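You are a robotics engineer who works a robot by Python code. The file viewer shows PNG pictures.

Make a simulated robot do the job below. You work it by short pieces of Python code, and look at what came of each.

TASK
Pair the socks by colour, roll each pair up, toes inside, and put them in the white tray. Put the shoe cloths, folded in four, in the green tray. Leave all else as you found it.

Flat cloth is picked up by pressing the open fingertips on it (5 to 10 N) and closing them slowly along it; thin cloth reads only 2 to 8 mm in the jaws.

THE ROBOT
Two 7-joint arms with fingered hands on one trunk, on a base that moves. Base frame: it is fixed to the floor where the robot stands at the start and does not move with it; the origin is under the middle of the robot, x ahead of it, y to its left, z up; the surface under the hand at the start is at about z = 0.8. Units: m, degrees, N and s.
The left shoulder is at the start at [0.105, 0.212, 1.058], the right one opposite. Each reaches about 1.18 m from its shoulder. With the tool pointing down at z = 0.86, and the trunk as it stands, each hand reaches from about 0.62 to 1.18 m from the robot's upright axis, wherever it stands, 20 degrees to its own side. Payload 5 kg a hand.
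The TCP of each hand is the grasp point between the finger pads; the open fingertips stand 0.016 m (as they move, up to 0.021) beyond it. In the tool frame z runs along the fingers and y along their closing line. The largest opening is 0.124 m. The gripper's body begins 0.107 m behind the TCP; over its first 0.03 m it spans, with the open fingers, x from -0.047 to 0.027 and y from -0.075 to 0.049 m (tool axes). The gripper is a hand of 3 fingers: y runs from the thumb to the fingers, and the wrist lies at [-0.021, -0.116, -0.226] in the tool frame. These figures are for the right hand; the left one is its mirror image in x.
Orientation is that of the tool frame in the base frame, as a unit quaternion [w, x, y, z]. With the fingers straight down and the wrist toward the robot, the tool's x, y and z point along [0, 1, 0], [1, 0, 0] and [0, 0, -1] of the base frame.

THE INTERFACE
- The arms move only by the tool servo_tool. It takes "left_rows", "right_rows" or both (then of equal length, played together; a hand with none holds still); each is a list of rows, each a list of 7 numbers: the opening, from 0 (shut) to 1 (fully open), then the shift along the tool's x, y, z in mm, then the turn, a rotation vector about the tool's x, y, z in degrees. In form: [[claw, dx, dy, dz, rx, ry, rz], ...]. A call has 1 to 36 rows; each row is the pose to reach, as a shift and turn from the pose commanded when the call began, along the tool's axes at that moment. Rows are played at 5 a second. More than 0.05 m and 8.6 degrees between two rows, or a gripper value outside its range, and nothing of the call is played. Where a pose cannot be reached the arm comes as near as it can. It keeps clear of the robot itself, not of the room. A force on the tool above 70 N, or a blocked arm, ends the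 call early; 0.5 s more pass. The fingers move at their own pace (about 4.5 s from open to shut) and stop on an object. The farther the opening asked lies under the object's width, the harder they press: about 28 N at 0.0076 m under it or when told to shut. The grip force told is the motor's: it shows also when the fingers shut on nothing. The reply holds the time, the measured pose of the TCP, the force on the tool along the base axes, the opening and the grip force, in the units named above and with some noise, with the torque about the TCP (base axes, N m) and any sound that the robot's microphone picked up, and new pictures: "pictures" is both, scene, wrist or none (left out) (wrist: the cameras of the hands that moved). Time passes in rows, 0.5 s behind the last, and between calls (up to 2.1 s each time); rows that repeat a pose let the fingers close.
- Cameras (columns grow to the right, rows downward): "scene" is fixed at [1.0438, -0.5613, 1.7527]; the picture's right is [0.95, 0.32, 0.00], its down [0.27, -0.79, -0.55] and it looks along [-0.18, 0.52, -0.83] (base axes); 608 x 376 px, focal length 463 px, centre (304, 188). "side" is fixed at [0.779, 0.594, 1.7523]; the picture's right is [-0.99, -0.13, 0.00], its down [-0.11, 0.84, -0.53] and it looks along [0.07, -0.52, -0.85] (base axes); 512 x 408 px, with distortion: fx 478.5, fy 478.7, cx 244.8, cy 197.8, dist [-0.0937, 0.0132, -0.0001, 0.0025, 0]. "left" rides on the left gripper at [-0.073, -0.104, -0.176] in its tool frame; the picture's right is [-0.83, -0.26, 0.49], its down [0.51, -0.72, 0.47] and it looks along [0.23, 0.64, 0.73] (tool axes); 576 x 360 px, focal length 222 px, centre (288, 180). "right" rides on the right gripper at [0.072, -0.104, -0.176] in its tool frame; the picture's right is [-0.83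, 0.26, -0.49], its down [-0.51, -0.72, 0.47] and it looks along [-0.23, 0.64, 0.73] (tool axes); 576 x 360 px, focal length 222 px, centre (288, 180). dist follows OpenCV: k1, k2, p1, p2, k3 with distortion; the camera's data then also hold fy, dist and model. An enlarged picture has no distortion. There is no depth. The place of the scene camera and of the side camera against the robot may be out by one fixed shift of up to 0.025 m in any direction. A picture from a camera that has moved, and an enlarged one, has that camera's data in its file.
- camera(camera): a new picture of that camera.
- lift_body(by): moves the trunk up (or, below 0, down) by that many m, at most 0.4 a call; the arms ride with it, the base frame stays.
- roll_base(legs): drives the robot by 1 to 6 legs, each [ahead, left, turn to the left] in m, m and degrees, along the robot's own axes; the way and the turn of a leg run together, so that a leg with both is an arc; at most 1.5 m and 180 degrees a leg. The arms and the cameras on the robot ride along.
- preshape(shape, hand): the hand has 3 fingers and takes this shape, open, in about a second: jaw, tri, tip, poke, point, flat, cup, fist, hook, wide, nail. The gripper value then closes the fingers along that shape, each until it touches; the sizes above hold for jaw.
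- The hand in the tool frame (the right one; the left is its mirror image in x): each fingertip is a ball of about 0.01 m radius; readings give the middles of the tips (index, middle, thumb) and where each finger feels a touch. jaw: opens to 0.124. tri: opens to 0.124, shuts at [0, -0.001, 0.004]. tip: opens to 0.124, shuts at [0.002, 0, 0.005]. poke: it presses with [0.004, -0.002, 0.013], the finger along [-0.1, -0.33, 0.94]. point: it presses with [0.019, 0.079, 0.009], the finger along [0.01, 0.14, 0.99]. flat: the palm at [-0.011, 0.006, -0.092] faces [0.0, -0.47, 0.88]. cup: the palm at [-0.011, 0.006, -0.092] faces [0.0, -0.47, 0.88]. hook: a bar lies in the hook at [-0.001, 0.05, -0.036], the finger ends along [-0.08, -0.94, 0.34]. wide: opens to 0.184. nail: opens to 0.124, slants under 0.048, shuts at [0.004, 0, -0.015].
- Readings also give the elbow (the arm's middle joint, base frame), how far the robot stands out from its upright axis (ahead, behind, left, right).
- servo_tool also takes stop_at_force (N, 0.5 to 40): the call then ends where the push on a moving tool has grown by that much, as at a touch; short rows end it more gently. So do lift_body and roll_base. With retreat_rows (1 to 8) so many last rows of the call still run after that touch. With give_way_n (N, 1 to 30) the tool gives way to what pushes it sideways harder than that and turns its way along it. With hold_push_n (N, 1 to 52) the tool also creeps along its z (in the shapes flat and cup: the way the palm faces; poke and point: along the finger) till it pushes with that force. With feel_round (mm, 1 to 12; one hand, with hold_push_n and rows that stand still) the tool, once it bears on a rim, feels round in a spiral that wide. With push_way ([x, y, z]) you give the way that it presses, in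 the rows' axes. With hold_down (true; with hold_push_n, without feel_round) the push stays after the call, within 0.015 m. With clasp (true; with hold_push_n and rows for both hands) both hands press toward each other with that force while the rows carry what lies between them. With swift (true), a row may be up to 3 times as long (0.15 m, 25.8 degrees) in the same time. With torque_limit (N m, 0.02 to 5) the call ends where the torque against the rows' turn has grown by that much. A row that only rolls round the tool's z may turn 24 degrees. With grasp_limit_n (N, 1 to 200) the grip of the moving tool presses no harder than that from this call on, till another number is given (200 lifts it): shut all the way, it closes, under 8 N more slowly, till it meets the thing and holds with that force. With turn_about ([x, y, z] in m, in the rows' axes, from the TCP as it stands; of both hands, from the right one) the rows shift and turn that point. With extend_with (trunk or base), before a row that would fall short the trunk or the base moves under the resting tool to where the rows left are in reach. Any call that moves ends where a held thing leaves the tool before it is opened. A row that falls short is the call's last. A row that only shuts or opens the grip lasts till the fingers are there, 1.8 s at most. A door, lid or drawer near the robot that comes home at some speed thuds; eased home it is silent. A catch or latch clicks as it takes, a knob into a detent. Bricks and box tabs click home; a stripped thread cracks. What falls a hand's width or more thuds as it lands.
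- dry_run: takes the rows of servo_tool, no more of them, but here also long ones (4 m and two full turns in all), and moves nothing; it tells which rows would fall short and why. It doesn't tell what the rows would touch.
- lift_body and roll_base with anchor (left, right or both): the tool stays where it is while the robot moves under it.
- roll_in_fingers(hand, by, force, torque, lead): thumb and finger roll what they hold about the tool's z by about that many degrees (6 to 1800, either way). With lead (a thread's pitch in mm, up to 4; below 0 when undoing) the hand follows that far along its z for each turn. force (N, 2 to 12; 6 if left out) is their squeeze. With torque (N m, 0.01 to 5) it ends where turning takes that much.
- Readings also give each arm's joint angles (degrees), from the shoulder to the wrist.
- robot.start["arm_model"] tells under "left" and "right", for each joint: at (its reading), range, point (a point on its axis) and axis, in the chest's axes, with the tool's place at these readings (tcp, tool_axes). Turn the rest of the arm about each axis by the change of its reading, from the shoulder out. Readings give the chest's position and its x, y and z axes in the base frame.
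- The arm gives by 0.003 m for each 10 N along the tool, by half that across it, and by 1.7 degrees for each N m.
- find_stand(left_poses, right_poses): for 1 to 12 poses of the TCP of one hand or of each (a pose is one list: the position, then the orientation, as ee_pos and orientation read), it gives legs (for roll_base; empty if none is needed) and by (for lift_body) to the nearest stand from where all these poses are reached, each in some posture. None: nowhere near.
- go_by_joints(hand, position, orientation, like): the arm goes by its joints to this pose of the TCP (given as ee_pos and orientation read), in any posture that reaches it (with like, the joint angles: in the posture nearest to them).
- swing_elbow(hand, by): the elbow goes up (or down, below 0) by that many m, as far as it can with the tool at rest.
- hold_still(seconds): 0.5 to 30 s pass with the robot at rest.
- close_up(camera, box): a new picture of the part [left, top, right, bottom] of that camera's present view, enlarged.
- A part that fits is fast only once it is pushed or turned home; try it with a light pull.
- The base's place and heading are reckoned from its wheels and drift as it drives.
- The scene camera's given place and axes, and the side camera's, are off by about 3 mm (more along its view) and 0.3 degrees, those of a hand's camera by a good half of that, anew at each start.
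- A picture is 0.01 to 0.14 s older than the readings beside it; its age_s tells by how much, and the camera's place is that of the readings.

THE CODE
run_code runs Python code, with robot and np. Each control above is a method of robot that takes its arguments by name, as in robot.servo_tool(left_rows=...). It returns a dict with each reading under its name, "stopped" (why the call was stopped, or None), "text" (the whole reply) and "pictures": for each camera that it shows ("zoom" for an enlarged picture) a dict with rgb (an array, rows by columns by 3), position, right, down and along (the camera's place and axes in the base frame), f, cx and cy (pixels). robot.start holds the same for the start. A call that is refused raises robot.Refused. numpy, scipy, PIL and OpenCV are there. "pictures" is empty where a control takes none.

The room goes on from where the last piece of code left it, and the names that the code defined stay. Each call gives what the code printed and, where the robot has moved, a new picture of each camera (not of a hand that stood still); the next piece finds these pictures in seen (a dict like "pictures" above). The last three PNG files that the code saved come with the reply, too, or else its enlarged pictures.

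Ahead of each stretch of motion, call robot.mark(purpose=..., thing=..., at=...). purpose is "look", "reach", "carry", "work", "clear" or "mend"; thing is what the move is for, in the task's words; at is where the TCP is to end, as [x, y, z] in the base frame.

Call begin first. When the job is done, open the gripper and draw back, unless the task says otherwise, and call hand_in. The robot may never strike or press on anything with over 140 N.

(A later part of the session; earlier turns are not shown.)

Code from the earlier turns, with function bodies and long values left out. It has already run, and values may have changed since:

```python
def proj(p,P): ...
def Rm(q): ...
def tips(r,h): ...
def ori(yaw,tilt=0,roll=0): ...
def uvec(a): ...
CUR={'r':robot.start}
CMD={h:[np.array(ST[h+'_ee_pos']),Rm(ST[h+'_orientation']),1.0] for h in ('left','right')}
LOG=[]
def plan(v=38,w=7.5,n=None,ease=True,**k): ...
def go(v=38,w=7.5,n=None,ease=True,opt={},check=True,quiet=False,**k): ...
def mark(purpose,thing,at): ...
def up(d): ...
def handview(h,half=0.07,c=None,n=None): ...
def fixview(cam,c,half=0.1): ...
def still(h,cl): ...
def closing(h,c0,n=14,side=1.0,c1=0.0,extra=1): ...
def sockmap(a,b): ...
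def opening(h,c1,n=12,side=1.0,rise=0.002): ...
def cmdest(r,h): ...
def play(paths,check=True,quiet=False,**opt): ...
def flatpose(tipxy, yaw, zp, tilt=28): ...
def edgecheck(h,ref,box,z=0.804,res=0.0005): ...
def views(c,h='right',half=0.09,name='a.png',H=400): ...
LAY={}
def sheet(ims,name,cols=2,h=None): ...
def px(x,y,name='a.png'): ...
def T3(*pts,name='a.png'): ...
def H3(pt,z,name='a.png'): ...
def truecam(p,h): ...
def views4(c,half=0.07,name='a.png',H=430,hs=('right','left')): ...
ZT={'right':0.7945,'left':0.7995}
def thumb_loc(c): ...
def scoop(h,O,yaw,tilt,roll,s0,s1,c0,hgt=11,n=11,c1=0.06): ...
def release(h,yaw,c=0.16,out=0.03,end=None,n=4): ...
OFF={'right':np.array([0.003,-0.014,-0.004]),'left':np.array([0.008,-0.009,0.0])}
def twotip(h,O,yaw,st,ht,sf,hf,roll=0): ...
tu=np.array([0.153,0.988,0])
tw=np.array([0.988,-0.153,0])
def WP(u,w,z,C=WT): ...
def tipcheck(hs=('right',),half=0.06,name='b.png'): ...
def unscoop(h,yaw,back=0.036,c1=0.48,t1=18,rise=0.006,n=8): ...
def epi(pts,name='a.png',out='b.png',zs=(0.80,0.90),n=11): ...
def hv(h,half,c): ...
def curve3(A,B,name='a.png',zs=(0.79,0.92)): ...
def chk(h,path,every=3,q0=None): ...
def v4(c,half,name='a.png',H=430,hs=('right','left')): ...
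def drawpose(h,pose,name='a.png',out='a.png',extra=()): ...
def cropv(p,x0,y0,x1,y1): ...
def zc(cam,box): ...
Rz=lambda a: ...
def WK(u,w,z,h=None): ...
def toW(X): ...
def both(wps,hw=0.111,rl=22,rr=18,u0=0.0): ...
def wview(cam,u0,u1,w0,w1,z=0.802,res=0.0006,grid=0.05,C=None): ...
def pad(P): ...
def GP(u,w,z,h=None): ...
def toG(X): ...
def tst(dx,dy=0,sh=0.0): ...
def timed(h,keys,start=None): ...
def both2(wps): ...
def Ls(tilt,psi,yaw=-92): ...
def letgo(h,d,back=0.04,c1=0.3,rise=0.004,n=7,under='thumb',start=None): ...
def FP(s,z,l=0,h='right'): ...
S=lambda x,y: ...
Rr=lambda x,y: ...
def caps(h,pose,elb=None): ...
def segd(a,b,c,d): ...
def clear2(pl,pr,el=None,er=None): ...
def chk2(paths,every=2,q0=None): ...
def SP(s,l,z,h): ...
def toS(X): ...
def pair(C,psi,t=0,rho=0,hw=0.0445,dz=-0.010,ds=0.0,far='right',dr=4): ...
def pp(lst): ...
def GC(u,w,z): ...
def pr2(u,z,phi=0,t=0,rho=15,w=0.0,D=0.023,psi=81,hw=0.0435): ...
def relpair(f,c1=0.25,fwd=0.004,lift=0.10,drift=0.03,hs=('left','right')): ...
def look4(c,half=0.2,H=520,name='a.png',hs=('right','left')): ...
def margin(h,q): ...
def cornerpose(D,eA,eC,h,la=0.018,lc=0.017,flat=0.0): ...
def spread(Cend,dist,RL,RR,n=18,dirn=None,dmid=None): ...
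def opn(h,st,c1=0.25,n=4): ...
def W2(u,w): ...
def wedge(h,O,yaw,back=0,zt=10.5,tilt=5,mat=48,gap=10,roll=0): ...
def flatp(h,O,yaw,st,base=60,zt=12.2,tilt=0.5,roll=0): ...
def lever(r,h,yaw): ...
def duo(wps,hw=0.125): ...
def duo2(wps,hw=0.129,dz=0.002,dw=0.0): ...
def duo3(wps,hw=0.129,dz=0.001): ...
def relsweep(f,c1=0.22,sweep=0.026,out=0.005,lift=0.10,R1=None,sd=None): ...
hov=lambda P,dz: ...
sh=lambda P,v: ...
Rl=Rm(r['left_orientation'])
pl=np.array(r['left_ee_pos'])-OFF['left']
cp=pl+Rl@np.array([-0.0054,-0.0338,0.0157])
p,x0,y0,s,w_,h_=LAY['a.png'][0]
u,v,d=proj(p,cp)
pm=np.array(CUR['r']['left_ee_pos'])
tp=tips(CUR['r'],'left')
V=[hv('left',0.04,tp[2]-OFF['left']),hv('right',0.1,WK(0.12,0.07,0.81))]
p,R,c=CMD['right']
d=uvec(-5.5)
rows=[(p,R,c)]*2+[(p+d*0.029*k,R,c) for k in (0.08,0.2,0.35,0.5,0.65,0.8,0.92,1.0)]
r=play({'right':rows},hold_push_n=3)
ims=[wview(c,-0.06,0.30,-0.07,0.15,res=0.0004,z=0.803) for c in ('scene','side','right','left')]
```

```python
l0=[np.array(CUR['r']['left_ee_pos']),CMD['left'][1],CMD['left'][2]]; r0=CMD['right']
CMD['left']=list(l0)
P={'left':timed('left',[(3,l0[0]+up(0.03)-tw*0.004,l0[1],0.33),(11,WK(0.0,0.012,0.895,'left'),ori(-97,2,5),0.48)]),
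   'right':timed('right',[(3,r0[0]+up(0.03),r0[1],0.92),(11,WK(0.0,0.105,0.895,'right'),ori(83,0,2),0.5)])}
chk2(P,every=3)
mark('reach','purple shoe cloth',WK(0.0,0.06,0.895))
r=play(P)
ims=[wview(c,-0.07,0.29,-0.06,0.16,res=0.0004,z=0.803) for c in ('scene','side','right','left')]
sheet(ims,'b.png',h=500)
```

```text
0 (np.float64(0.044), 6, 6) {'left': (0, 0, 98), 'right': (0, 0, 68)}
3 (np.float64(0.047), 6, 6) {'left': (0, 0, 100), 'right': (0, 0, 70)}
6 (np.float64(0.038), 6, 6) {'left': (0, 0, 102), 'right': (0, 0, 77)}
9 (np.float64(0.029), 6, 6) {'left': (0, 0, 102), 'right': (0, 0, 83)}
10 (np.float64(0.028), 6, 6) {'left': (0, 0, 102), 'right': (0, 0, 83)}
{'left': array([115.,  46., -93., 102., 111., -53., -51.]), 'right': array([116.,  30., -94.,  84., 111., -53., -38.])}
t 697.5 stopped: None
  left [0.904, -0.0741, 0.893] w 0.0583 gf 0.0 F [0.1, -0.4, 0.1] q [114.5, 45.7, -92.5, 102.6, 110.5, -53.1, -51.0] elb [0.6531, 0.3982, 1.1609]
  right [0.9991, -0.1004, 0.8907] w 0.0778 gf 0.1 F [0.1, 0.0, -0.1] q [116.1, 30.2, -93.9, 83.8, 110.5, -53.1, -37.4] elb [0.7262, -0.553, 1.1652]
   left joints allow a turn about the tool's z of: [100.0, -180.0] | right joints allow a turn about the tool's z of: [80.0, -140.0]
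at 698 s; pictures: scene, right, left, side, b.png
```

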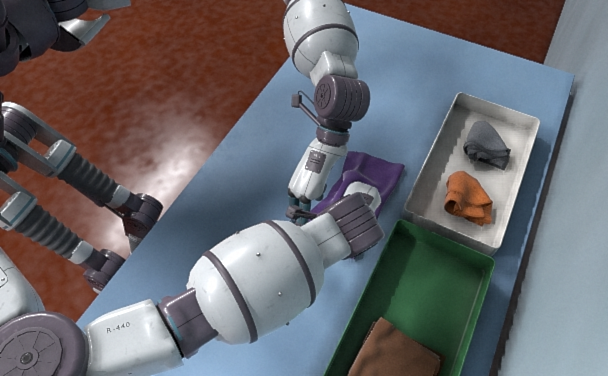

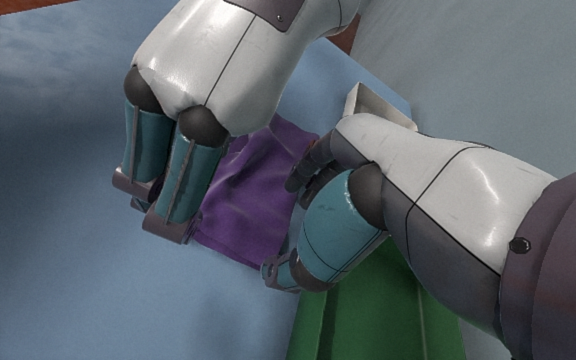

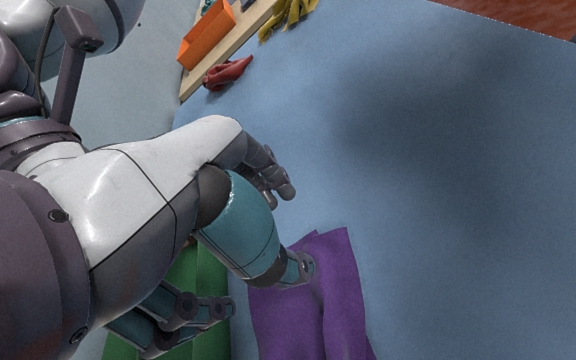

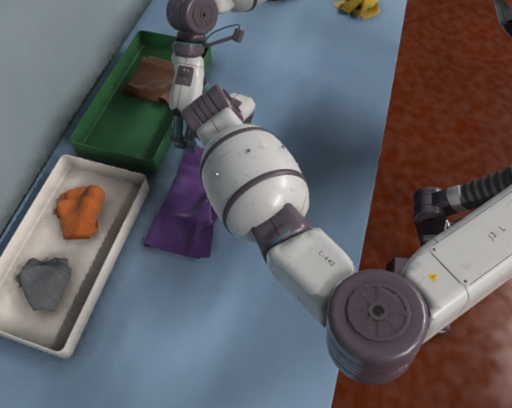

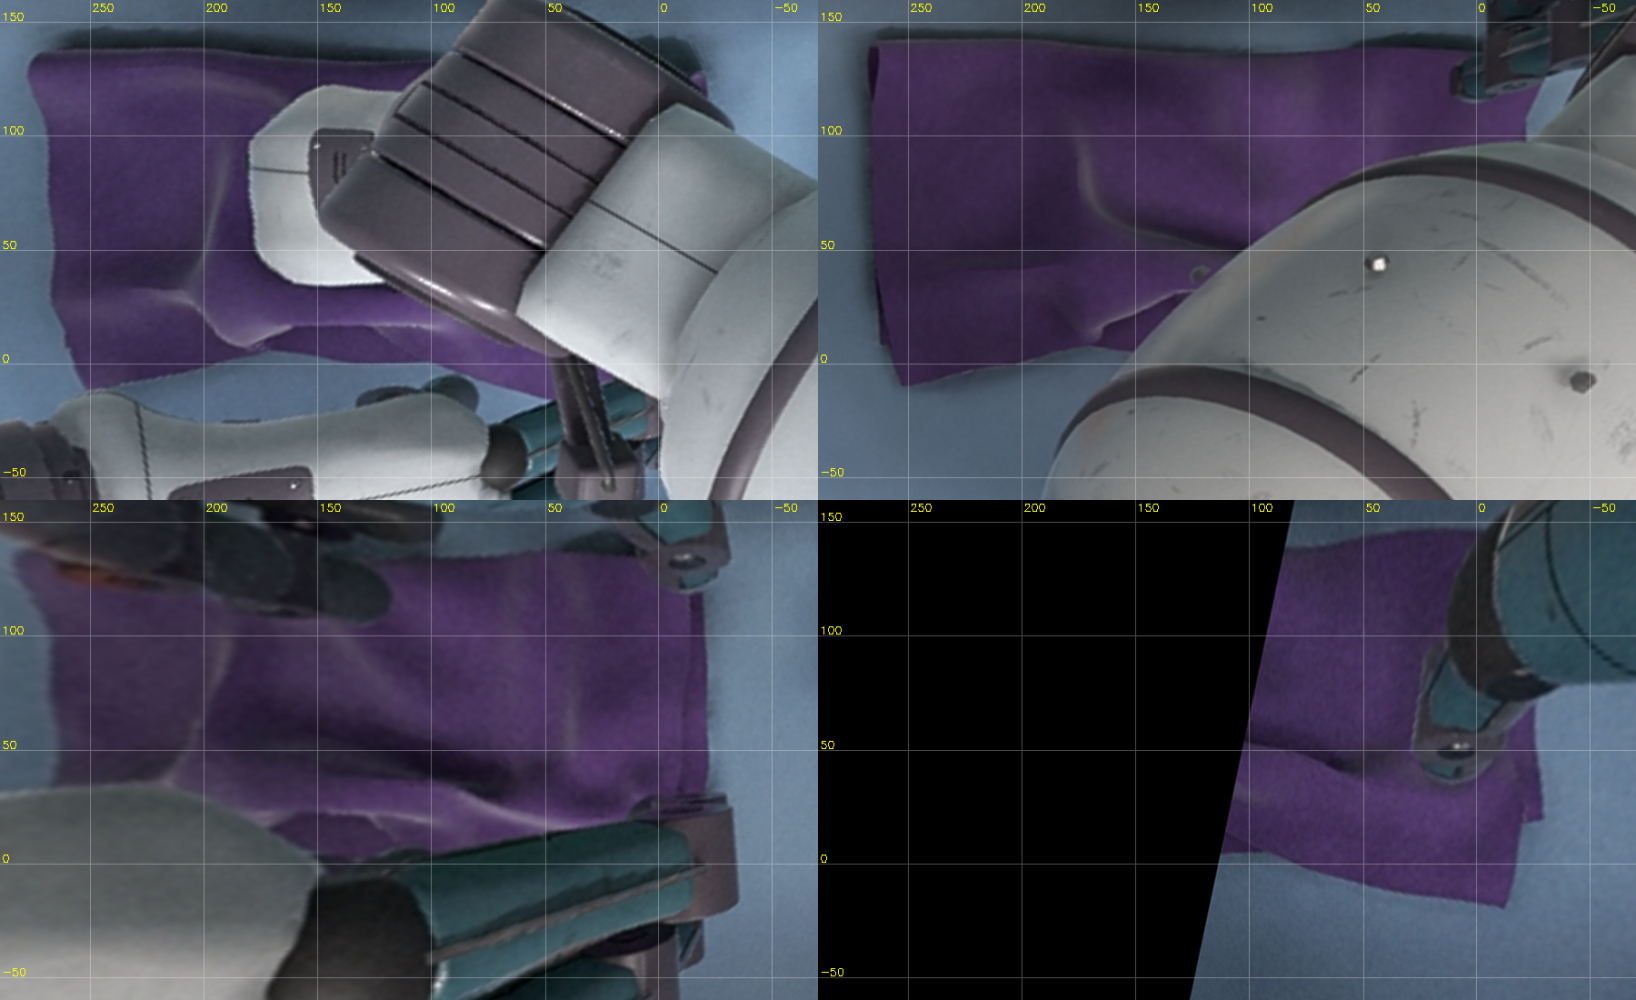

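```python
V=[hv('right',0.075,WK(-0.005,0.08,0.805)),hv('left',0.075,WK(-0.005,0.03,0.805)),fixview('side',WK(0.0,0.11,0.805),0.05),fixview('scene',WK(0.0,0.11,0.805),0.05)]
sheet(V,'a.png',h=560)
for i,r_ in enumerate(LOG[-140:]):
    pass
import itertools
k=[(i,round(x['time_s'],1)) for i,x in enumerate(LOG) if x.get('right_orientation') is not None and x['right_ee_pos'][2]<0.83 and abs(np.degrees(np.arctan2(Rm(x['right_orientation'])[1,1],Rm(x['right_orientation'])[0,1]))-85)<25 and 300<x['time_s']<620]
for i,t in k:
    x=LOG[i]; R=Rm(x['right_orientation'])
    print(i,t,[toW(a-OFF['right']).round().tolist() for a in tips(x,'right')],'w',x['right_width'],'F',x['right_contact_force'],'tilt',round(np.degrees(np.arcsin(R[2,1])),1),x.get('right_touch'))
```

```text
79 300.3 [[0.0, -152.0, 28.0], [4.0, -127.0, 28.0], [-26.0, -141.0, 13.0]] w 0.0198 F [0.2, -1.0, 3.6] tilt 34.5 None
96 378.4 [[48.0, 8.0, 19.0], [48.0, 32.0, 19.0], [-18.0, 17.0, 20.0]] w 0.045 F [-0.2, -0.3, 0.2] tilt 0.0 None
97 382.5 [[28.0, 9.0, 11.0], [25.0, 33.0, 12.0], [9.0, 15.0, 14.0]] w 0.0068 F [-1.4, -1.3, 7.2] tilt 0.3 None
112 466.2 [[111.0, 1.0, 17.0], [116.0, 26.0, 18.0], [18.0, 32.0, 19.0]] w 0.0747 F [-0.1, -0.5, 0.2] tilt 0.1 None
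113 474.3 [[77.0, 9.0, 10.0], [83.0, 33.0, 10.0], [59.0, 21.0, 13.0]] w 0.0099 F [0.0, -0.5, 5.6] tilt 0.2 None
114 478.6 [[107.0, 2.0, 10.0], [119.0, 23.0, 10.0], [18.0, 31.0, 11.0]] w 0.0772 F [0.3, -0.7, 5.4] tilt 0.0 None
115 483.1 [[117.0, -0.0, 9.0], [127.0, 22.0, 10.0], [7.0, 33.0, 10.0]] w 0.1057 F [0.0, -1.3, 6.2] tilt -0.1 None
117 487.7 [[3.0, 27.0, 17.0], [11.0, 49.0, 18.0], [-50.0, 54.0, 18.0]] w 0.0387 F [0.0, -0.6, 0.0] tilt 2.3 None
118 491.4 [[1.0, 27.0, 11.0], [4.0, 50.0, 12.0], [-14.0, 39.0, 13.0]] w 0.0025 F [-1.4, -0.8, 7.5] tilt 2.3 None
123 505.1 [[234.0, -6.0, 12.0], [242.0, 18.0, 11.0], [183.0, 20.0, 14.0]] w 0.0363 F [-0.1, -0.4, 0.1] tilt -1.0 None
124 508.4 [[205.0, 3.0, 9.0], [210.0, 27.0, 9.0], [192.0, 16.0, 13.0]] w 0.0062 F [-1.2, -0.4, 7.8] tilt -0.7 None
126 512.8 [[208.0, -4.0, 14.0], [213.0, 22.0, 14.0], [196.0, 10.0, 17.0]] w 0.0015 F [-1.9, -1.1, 0.2] tilt -1.0 None
127 516.3 [[233.0, -6.0, 12.0], [240.0, 17.0, 12.0], [164.0, 26.0, 15.0]] w 0.0521 F [-0.5, -0.5, 0.1] tilt -1.6 None
128 518.3 [[236.0, -8.0, 10.0], [243.0, 15.0, 9.0], [164.0, 25.0, 16.0]] w 0.0577 F [0.1, -0.3, 0.0] tilt -3.9 None
129 519.5 [[236.0, -8.0, 8.0], [243.0, 13.0, 8.0], [165.0, 24.0, 14.0]] w 0.0586 F [-0.2, -1.2, 5.4] tilt -3.5 [[0.0142, 0.0413, 0.0162], [-0.0197, 0.0375, 0.0158], None]
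130 523.2 [[187.0, 8.0, 8.0], [196.0, 32.0, 9.0], [171.0, 20.0, 13.0]] w 0.0124 F [0.8, 0.7, 6.4] tilt -3.8 [[0.0142, 0.0143, 0.0154], None, None]
at 698 s; pictures: a.png
```

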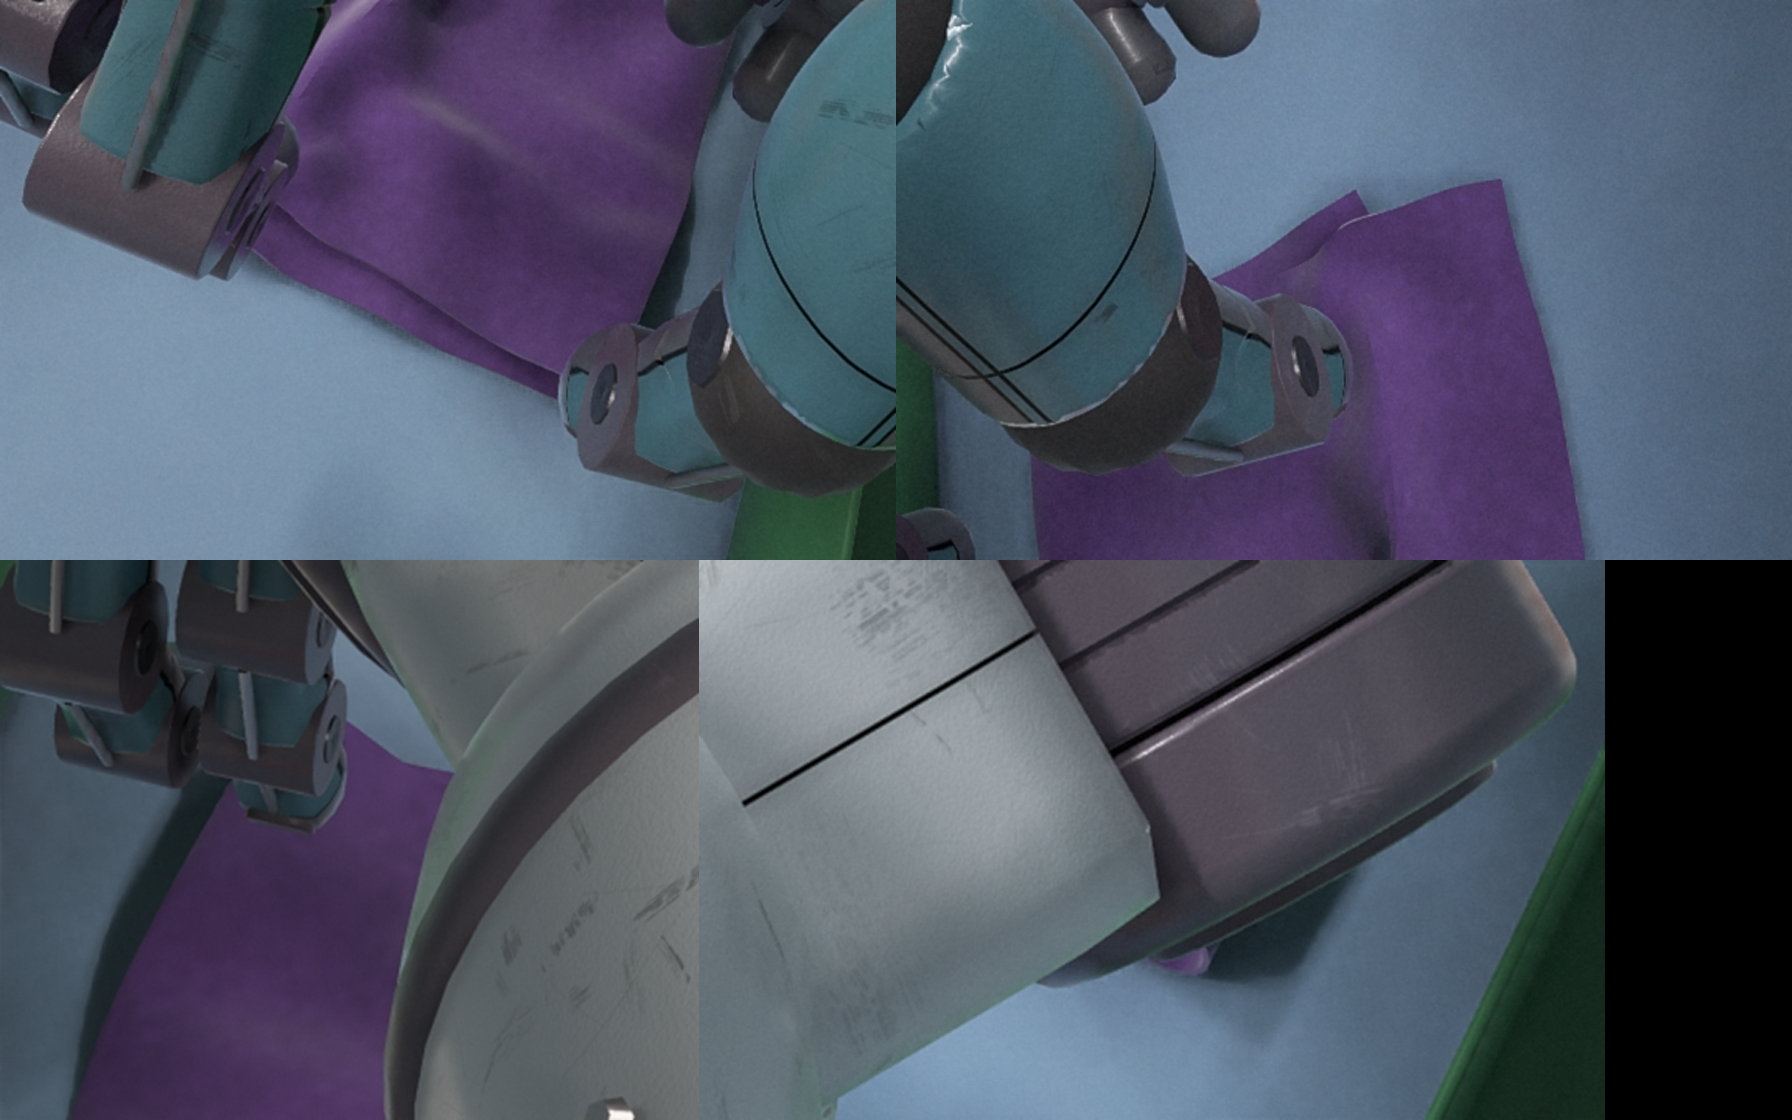

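```python
for nm,pt,z in [('wall base',(730,555),0.80),('wall base',(743,490),0.80),('rim',(850,555),0.86),('bot',(250,258),0.802),('bot',(400,328),0.802),('bot',(555,395),0.802),('top',(285,208),0.808),('top',(380,272),0.808),('top',(470,335),0.81),('top',(555,372),0.812),('loop',(645,310),0.807),('loop',(692,170),0.807),
   ('L botc',(1357,190),0.802),('L topc',(1502,180),0.802),('L top',(1368,216),0.806),('L top',(1290,272),0.808),('L bot',(1215,280),0.802),('side loopc',(345,720),0.812)]:
    print(nm,toW(H3(pt,z)))
```

```text
wall base [-34.7 183.6   0. ]
wall base [-17.8 182.9   0. ]
rim [-39.6 181.7  60. ]
bot [-22.   33.1   2. ]
bot [-20.9  74.9   2. ]
bot [-18.4 120.5   2. ]
top [-9.1 34.   8. ]
top [-12.5  62.9   8. ]
top [-17.1  91.   10. ]
top [-16.4 115.3  12. ]
loop [ 12.7 135.3   7. ]
loop [ 61.8 135.3   7. ]
L botc [-28.4  19.    2. ]
L topc [-11.3 -20.    2. ]
L top [-17.8  16.8   6. ]
L top [-13.   43.1   8. ]
L bot [-24.6  70.5   2. ]
side loopc [-20.9 117.5  12. ]
at 698 s; pictures: none, as the robot has not moved
```

```python
GR=twotip('right',W2(-17,110),81,-20,11.0,41,11.6,0)
LW=(WK(0.0,0.008,0.875,'left'),ori(-99,-2,5),0.48)
P=plan(n=9,left=[LW],right=[hov(GR,0.04),hov(GR,0.006)])
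print(GR[2]); chk2(P,every=3)
mark('reach','purple shoe cloth',GR[0])
r=play(P)
r=play({'right':[tuple(CMD['right'])]*3},hold_push_n=5); print(lever(r,'right',81),[toW(a-OFF['right']) for a in tips(r,'right')])
V=[hv('right',0.06,WK(-0.005,0.10,0.805)),fixview('side',WK(0.0,0.11,0.805),0.05)]
sheet(V,'a.png',h=560)
```

```text
0.3226044415185804
0 (np.float64(0.029), 6, 6) {'left': (0, 0, 102), 'right': (0, 0, 83)}
3 (np.float64(0.031), 6, 6) {'left': (0, 0, 102), 'right': (0, 0, 84)}
6 (np.float64(0.037), 6, 6) {'left': (0, 0, 102), 'right': (0, 0, 84)}
8 (np.float64(0.041), 5, 8) {'left': (0, 0, 102), 'right': (0, 0, 83)}
{'left': array([115.,  44., -94., 103., 108., -55., -50.]), 'right': array([112.,  31., -96.,  83., 106., -47., -38.])}
t 700.4 stopped: None
  left [0.8996, -0.076, 0.8779] w 0.0586 gf 0.1 F [0.3, -0.3, 0.3] q [115.6, 44.0, -95.1, 102.5, 108.0, -54.2, -50.3] elb [0.662, 0.387, 1.167]
  right [1.0014, -0.1073, 0.8163] w 0.0418 gf 0.1 F [-0.1, -0.1, 0.0] q [111.5, 30.5, -96.3, 83.2, 106.5, -46.6, -38.3] elb [0.7199, -0.555, 1.1311]
   left joints allow a turn about the tool's z of: [150.0, -180.0] | right joints allow a turn about the tool's z of: [60.0, -140.0]
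t 701.5 stopped: None
  right [1.0018, -0.1075, 0.8117] w 0.0415 gf 0.1 F [0.1, -0.4, 3.8] q [111.1, 30.4, -96.2, 82.9, 106.3, -46.5, -38.5] elb [0.72, -0.554, 1.1279]
   left_mean force: [0.26, -0.31, 0.37] | right_mean force: [0.0, -0.24, 1.56] | right_touch: [-, -, [0.0045, -0.0354, 0.0159]] | right joints allow a turn about the tool's z of: [60.0, -140.0]
(-8, 3.8) [array([ 22.9, 101.2,  10.9]), array([ 22.6, 126.3,  10.6]), array([-37.9, 110. ,  10.9])]
at 702 s; pictures: scene, right, left, side, a.png
```

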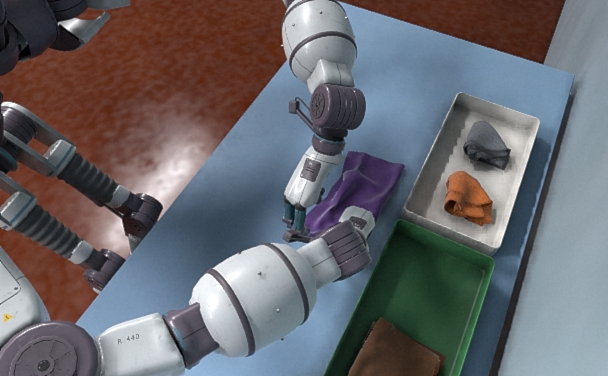

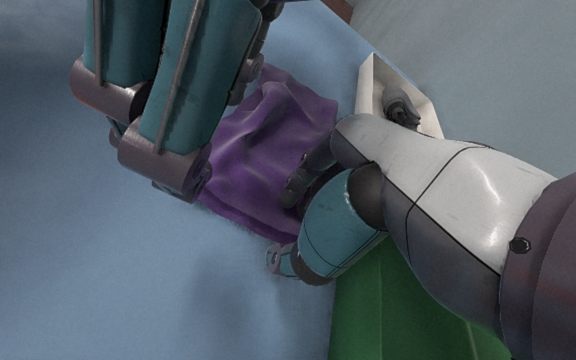

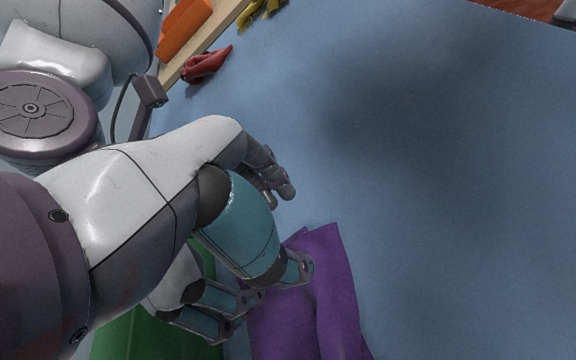

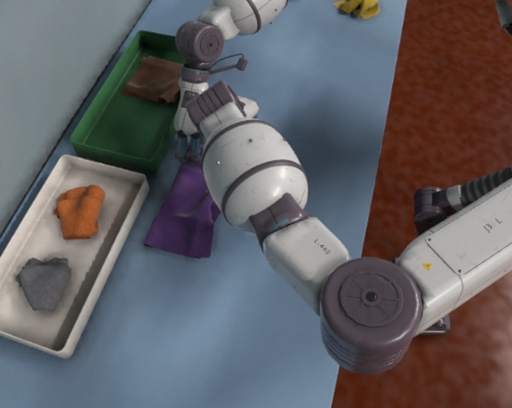

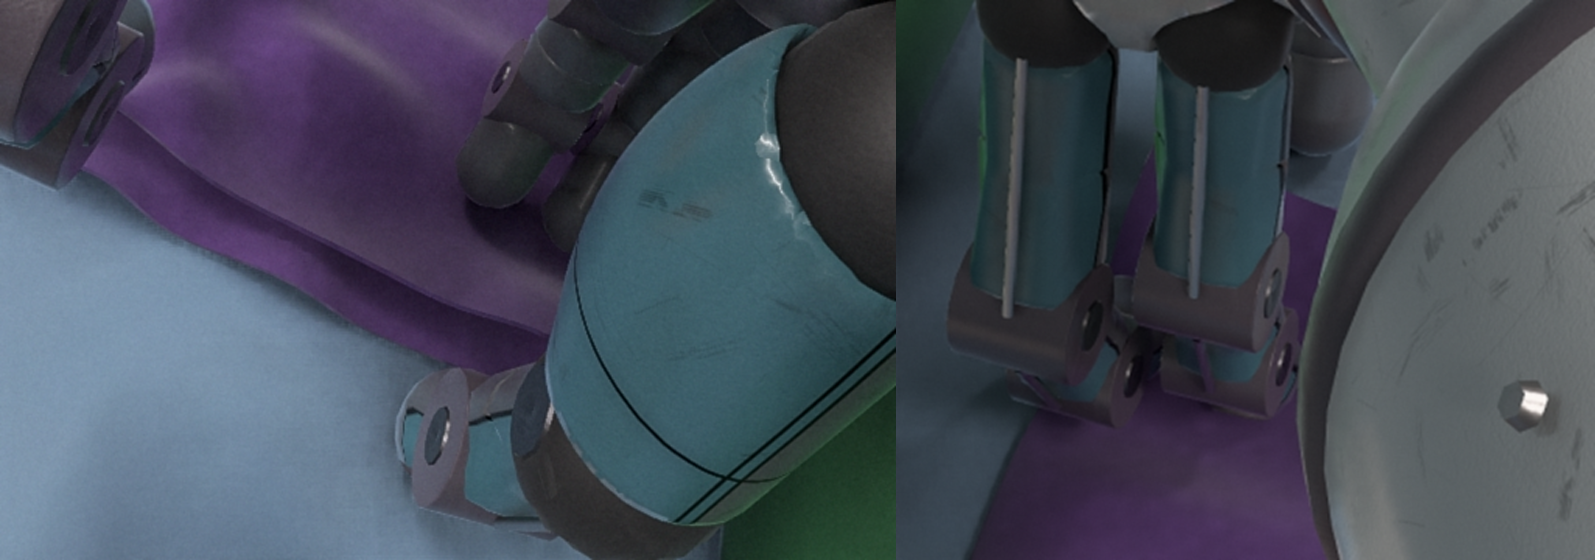

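```python
rows=closing('right',GR[2],n=12,side=1)
Rt=ori(81,-0.8,0); rows=[(p+up(0.0006),Rt,c) for p,R,c in rows]
mark('work','purple shoe cloth',rows[-1][0])
r=play({'right':rows},hold_push_n=5); print([toW(a-OFF['right']) for a in tips(r,'right')])
V=[hv('right',0.06,WK(0.005,0.10,0.81)),fixview('side',WK(0.0,0.11,0.805),0.05),hv('left',0.08,WK(0.0,0.05,0.805)),fixview('scene',WK(0.0,0.11,0.805),0.05)]
sheet(V,'a.png',h=520)
```

```text
t 704.6 stopped: None
  right [1.0049, -0.0898, 0.8112] w 0.0062 gf 28.1 F [1.6, -0.9, 6.7] q [111.3, 28.1, -96.4, 81.5, 105.1, -47.0, -36.8] elb [0.728, -0.537, 1.1291]
   left_mean force: [0.09, -0.53, 0.39] | right_mean force: [-0.01, -1.0, 5.69] | right joints allow a turn about the tool's z of: [50.0, -140.0]
[array([ 23.4, 100.8,   9.9]), array([ 19.5, 125.6,  12.4]), array([  4.6, 108. ,  12.6])]
at 705 s; pictures: scene, right, side, a.png
```

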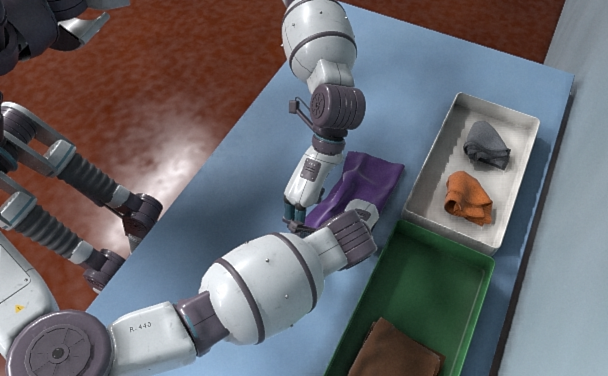

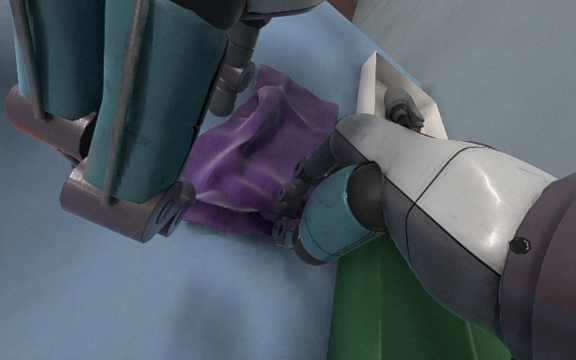

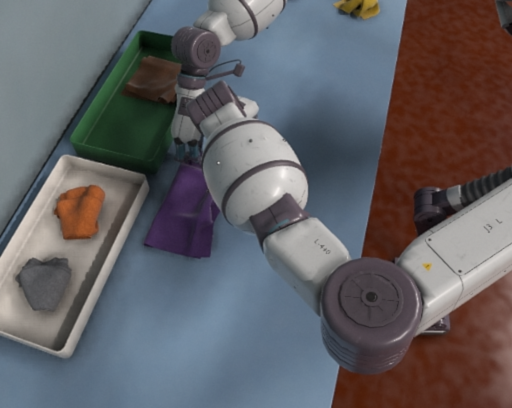

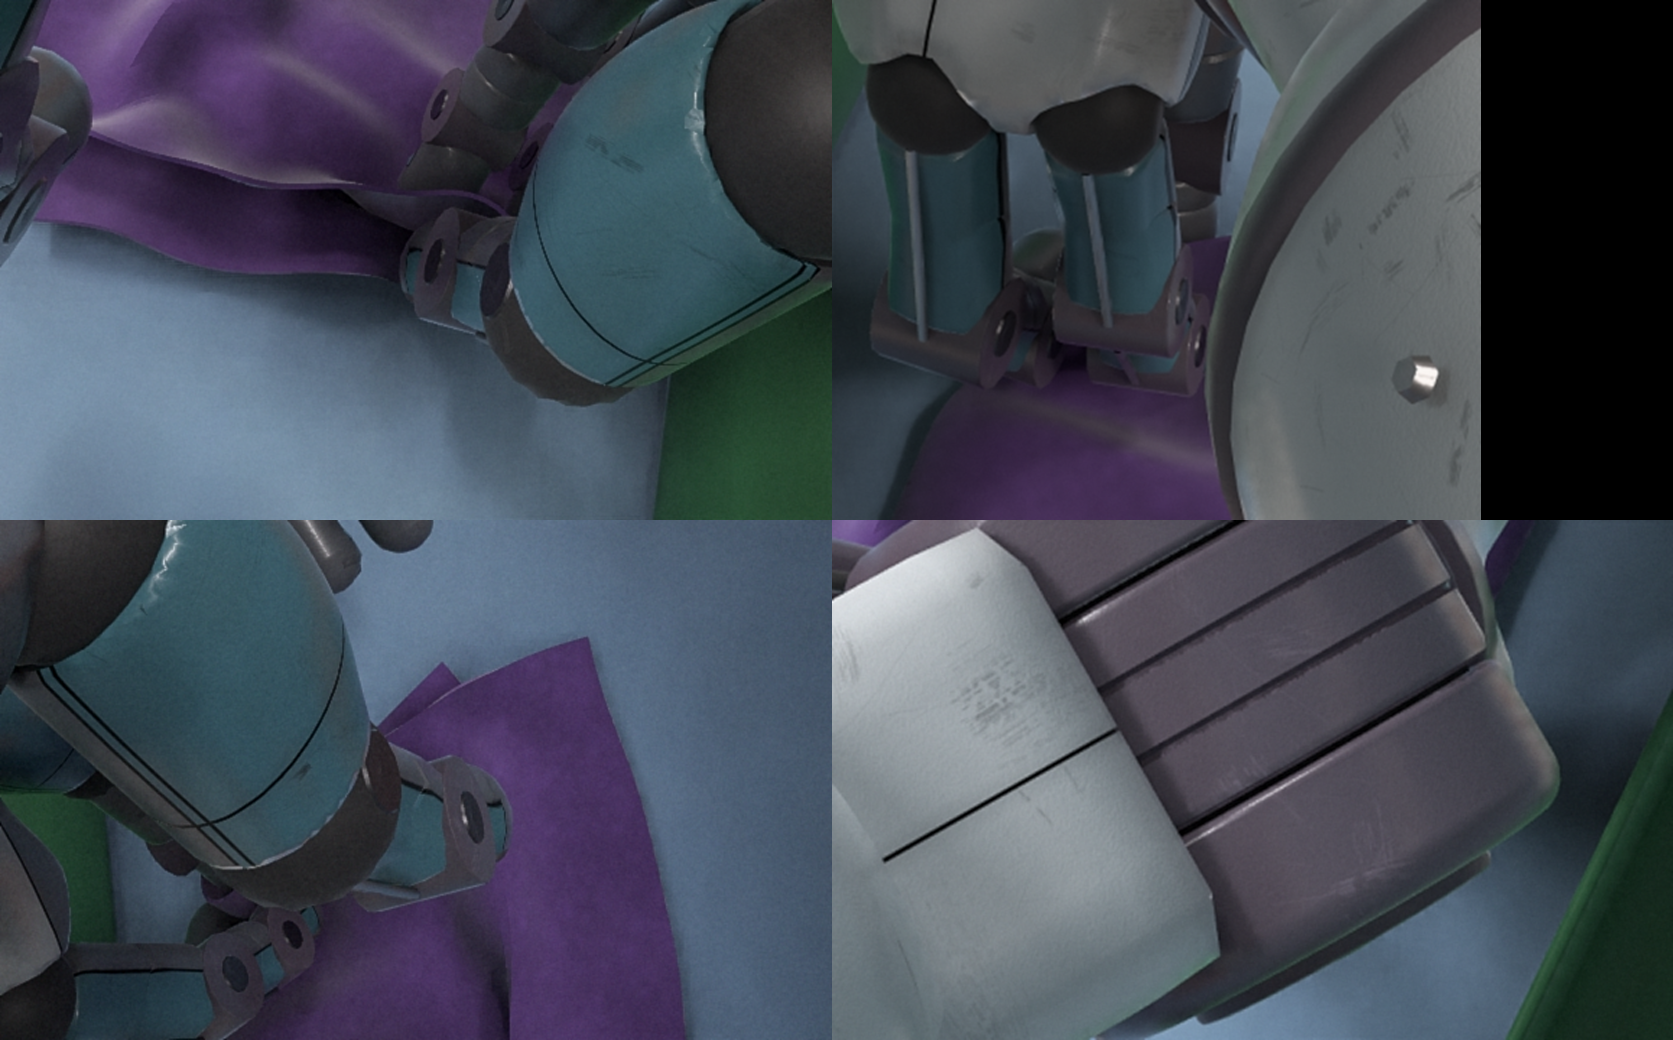

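```python
pm=np.array(CUR['r']['right_ee_pos']); R=CMD['right'][1]
r=play({'right':[(pm+up(0.005),R,0),(pm+up(0.011)+tw*0.002-tu*0.001,R,0),(pm+up(0.013)+tw*0.008-tu*0.003,R,0),(pm+up(0.013)+tw*0.015-tu*0.005,R,0)]})
V=[hv('right',0.06,WK(0.005,0.11,0.81)),fixview('side',WK(0.0,0.11,0.805),0.05),hv('left',0.08,WK(0.0,0.05,0.805)),fixview('scene',WK(0.0,0.11,0.805),0.05)]
sheet(V,'a.png',h=520)
```

```text
t 706.2 stopped: None
  right [1.0181, -0.0977, 0.8227] w 0.0015 gf 27.9 F [-0.3, 0.0, -0.1] q [111.5, 28.0, -94.9, 79.6, 106.1, -49.1, -38.5] elb [0.7291, -0.5361, 1.131]
   right joints allow a turn about the tool's z of: [70.0, -130.0]
at 707 s; pictures: scene, right, side, a.png
```

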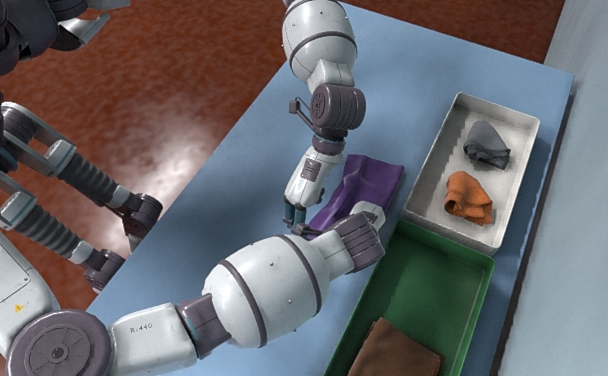

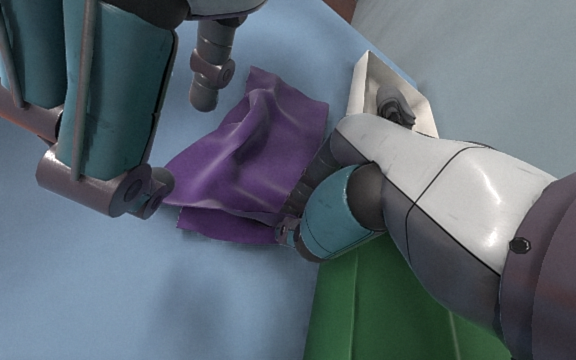

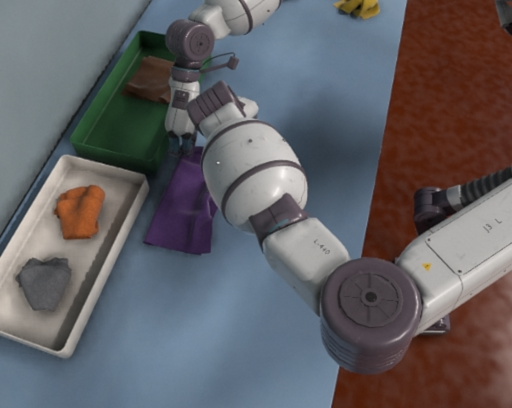

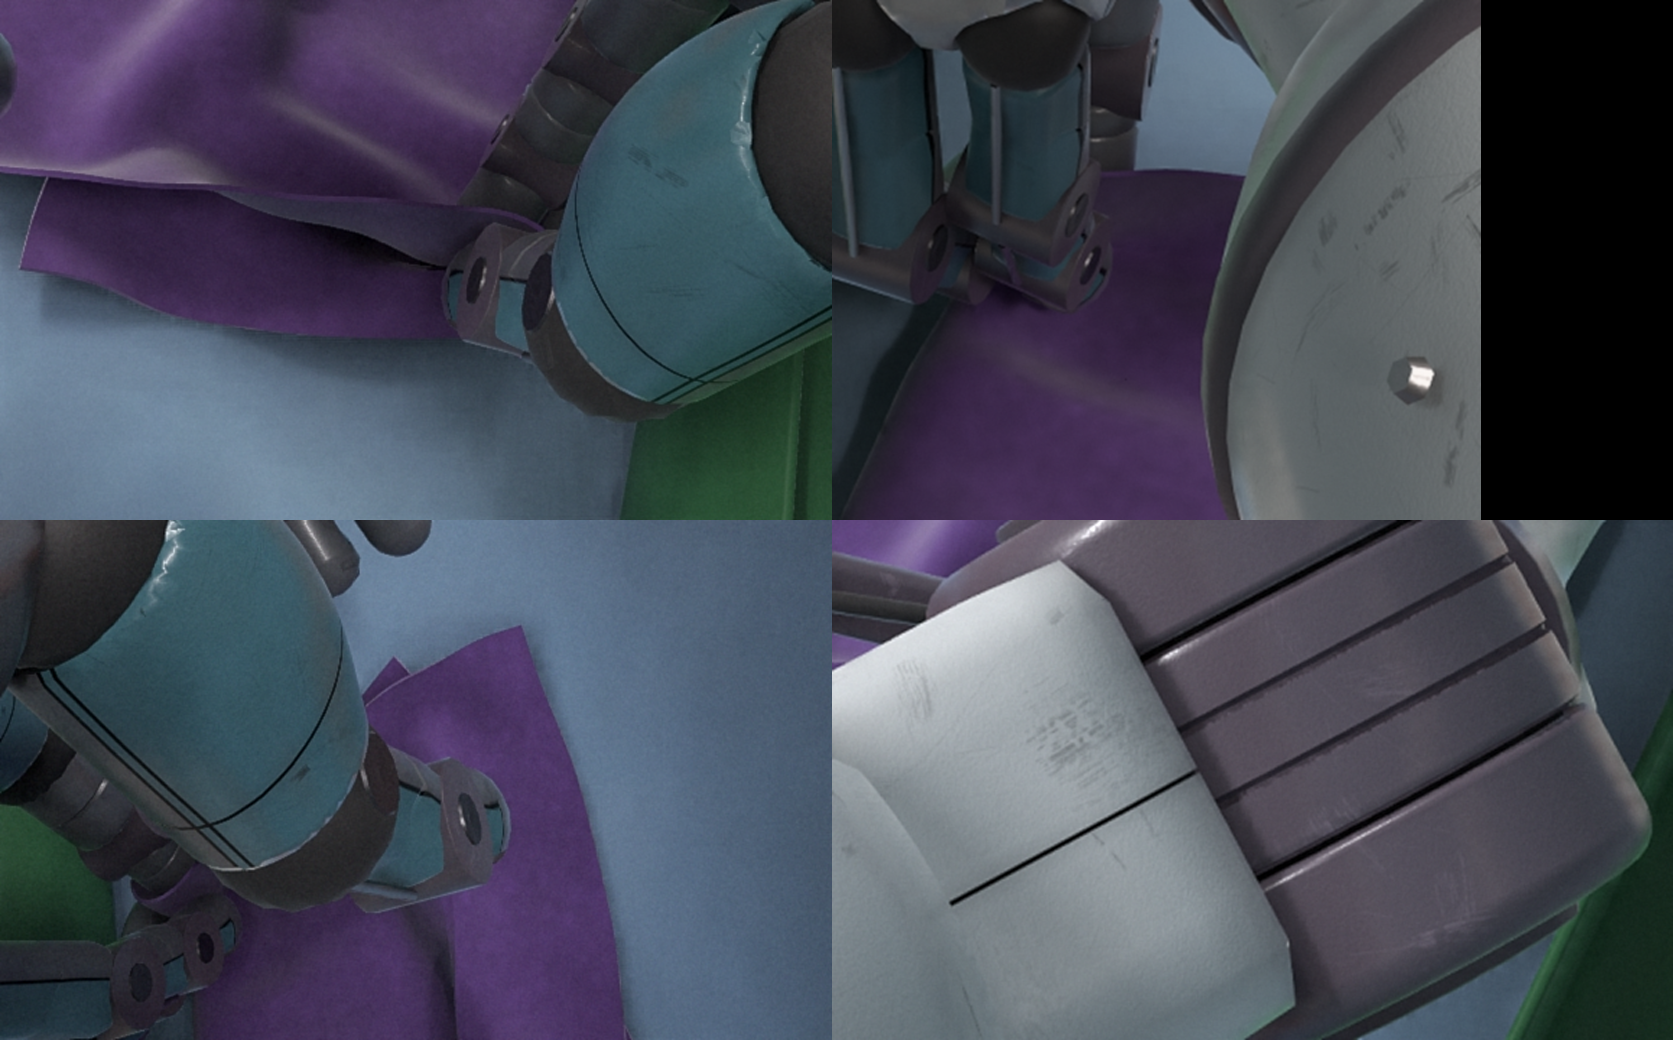

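```python
for pts in [((20,269),(396,658)),((47,178),(410,673))]:
    X,e=T3(*pts); print(toW(X),e)
for nm,pt,z in [('R botc',(20,269),0.806),('R bot edge',(47,180),0.803),('R bot',(180,320),0.803),('R bot',(440,337),0.803),('R top',(50,177),0.812),('R top',(230,190),0.82),
   ('L botc',(396,658),0.806),('L topc',(521,627),0.803),('L top',(410,673),0.81),('L top',(370,705),0.815),('L topedge',(580,790),0.803),('L topedge',(622,1030),0.803)]:
    print(nm,toW(H3(pt,z)))
print([toW(a-OFF['right']) for a in tips(CUR['r'],'right')])
ims=[wview(c,-0.07,0.29,-0.06,0.18,res=0.0004,z=0.803) for c in ('scene','side','right','left')]
sheet(ims,'b.png',h=500)
```

```text
[-35.9  39.1  12.4] [0.0006 0.0006]
[-23.   33.1  21.4] [0.0012 0.0012]
R botc [-34.3  38.1   6. ]
R bot edge [-15.1  32.5   3. ]
R bot [-28.7  69.5   3. ]
R bot [ -6.1 124.1   3. ]
R top [-18.   33.4  12. ]
R top [-6.5 64.5 20. ]
L botc [-39.2  42.8   6. ]
L topc [-27.   -0.6   3. ]
L top [-29.7  37.7  10. ]
L top [-24.6  52.2  15. ]
L topedge [25.   2.5  3. ]
L topedge [79.9 16.7  3. ]
[array([ 17.4, 116.2,  20.7]), array([ 10.9, 139.5,  22.7]), array([ -0.4, 123.6,  23.5])]
at 707 s; pictures: b.png
```

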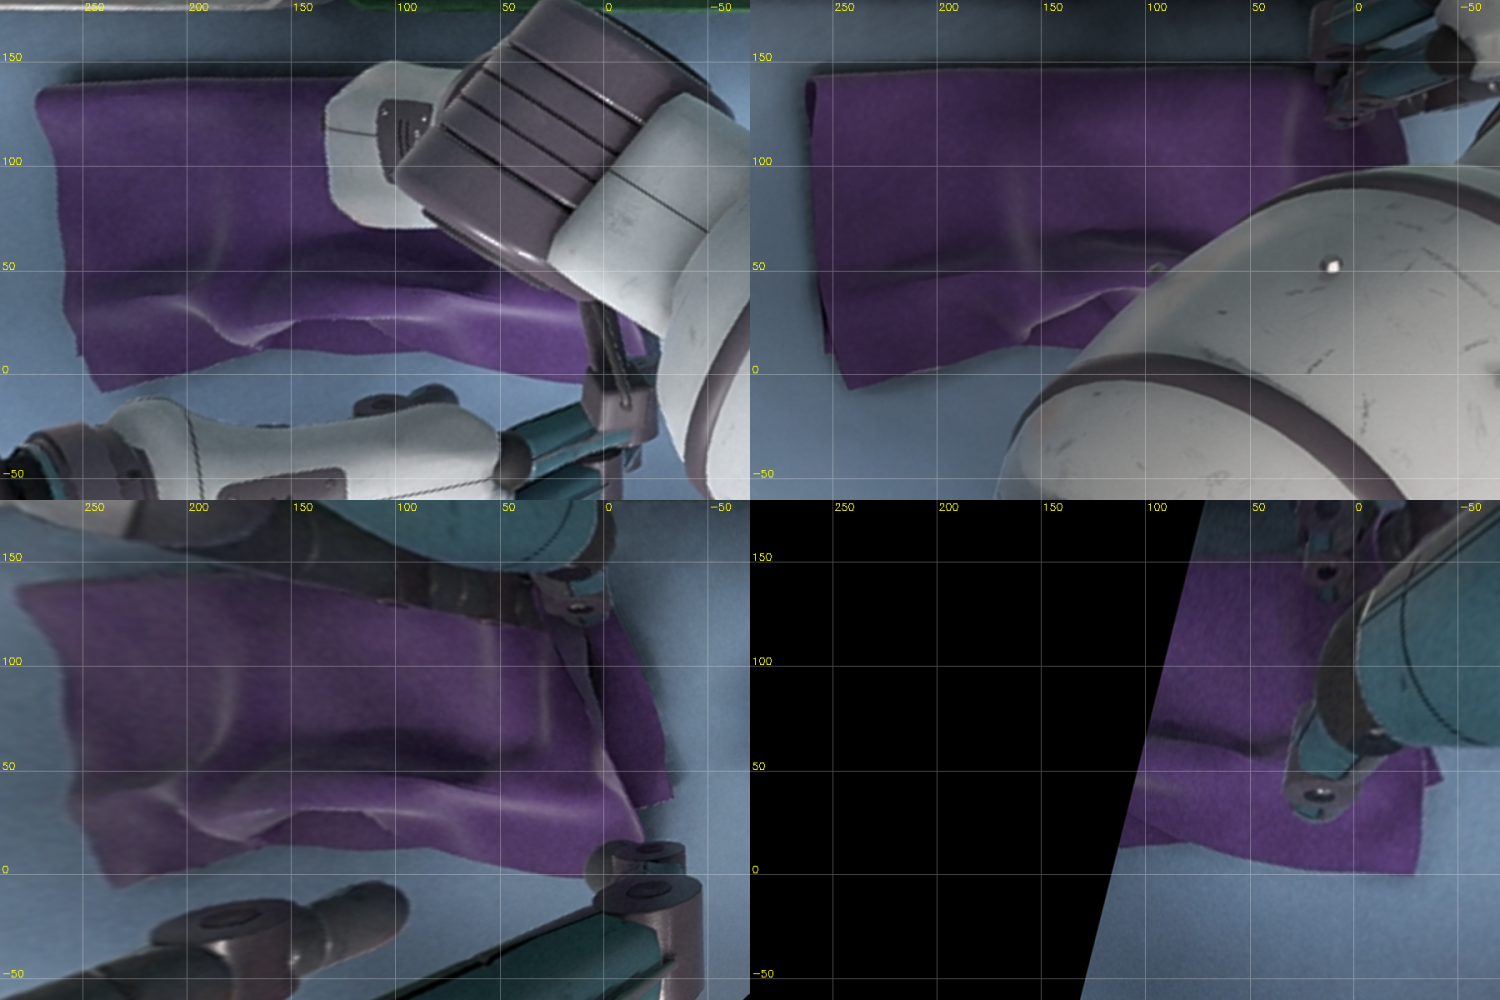

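```python
def fingerpose(h,X,yaw,tilt,roll,c,which=0,z=0.0105):
    sx=1 if h=='right' else -1; g=0.0105+0.062*c
    loc=np.array([(0.008*sx,g,0.005),(-0.016*sx,g,0.005),(0,-g,0.004)][which]); R=ori(yaw,tilt,roll)
    return (np.array([X[0]+OFF[h][0],X[1]+OFF[h][1],ZT[h]+z])-R@loc,R,c)
for yaw,roll in [(-99,15),(-105,15),(-110,12)]:
    FP=fingerpose('left',W2(-28,52),yaw,-14,roll,0.48,0)
    print(yaw,roll,[toW(FP[0]-OFF['left']+FP[1]@np.array(l)).round() for l in [(-0.008,0.04,0.005),(0.016,0.04,0.005),(0,-0.04,0.004)]])
    chk2({'left':[hov(FP,0.03),FP]},every=1)
FP=fingerpose('left',W2(-28,52),-78,-14,0,0.48,1)
print([toW(FP[0]-OFF['left']+FP[1]@np.array(l)).round() for l in [(-0.008,0.04,0.005),(0.016,0.04,0.005),(0,-0.04,0.004)]])
chk2({'left':[hov(FP,0.03),FP]},every=1)
```

```text
-99 15 [array([-28.,  52.,   7.]), array([-29.,  75.,  13.]), array([49., 60., 29.])]
0 (np.float64(0.02), 4, 1) {'left': (0, 0, 100), 'right': (0, 0, 79)}
1 (np.float64(0.021), 6, 6) {'left': (0, 0, 99), 'right': (0, 0, 79)}
{'left': array([ 117.,   39., -102.,  100.,   91.,  -51.,  -46.]), 'right': array([112.,  28., -95.,  80., 106., -49., -38.])}
-105 15 [array([-28.,  52.,   7.]), array([-32.,  75.,  13.]), array([48., 68., 29.])]
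0 (np.float64(0.016), 1, 3) {'left': (0, 0, 99), 'right': (0, 0, 79)}
1 (np.float64(0.016), 1, 3) {'left': (0, 0, 98), 'right': (0, 0, 79)}
{'left': array([ 116.,   38., -100.,   98.,   94.,  -53.,  -55.]), 'right': array([112.,  28., -95.,  80., 106., -49., -38.])}
-110 12 [array([-28.,  52.,   7.]), array([-34.,  75.,  12.]), array([46., 74., 29.])]
0 (np.float64(0.007), 1, 3) {'left': (0, 0, 95), 'right': (0, 0, 79)}
1 (np.float64(0.007), 1, 3) {'left': (0, 0, 94), 'right': (0, 0, 79)}
{'left': array([115.,  37., -99.,  95.,  99., -57., -62.]), 'right': array([112.,  28., -95.,  80., 106., -49., -38.])}
[array([-36.,  30.,   7.]), array([-28.,  52.,   7.]), array([39., 10., 27.])]
0 (np.float64(0.013), 6, 6) {'left': (0, 0, 100), 'right': (0, 0, 79)}
1 (np.float64(0.015), 6, 6) {'left': (0, 0, 99), 'right': (0, 0, 79)}
{'left': array([ 119.,   38., -104.,  100.,   94.,  -53.,  -19.]), 'right': array([112.,  28., -95.,  80., 106., -49., -38.])}
at 707 s; pictures: none, as the robot has not moved
```

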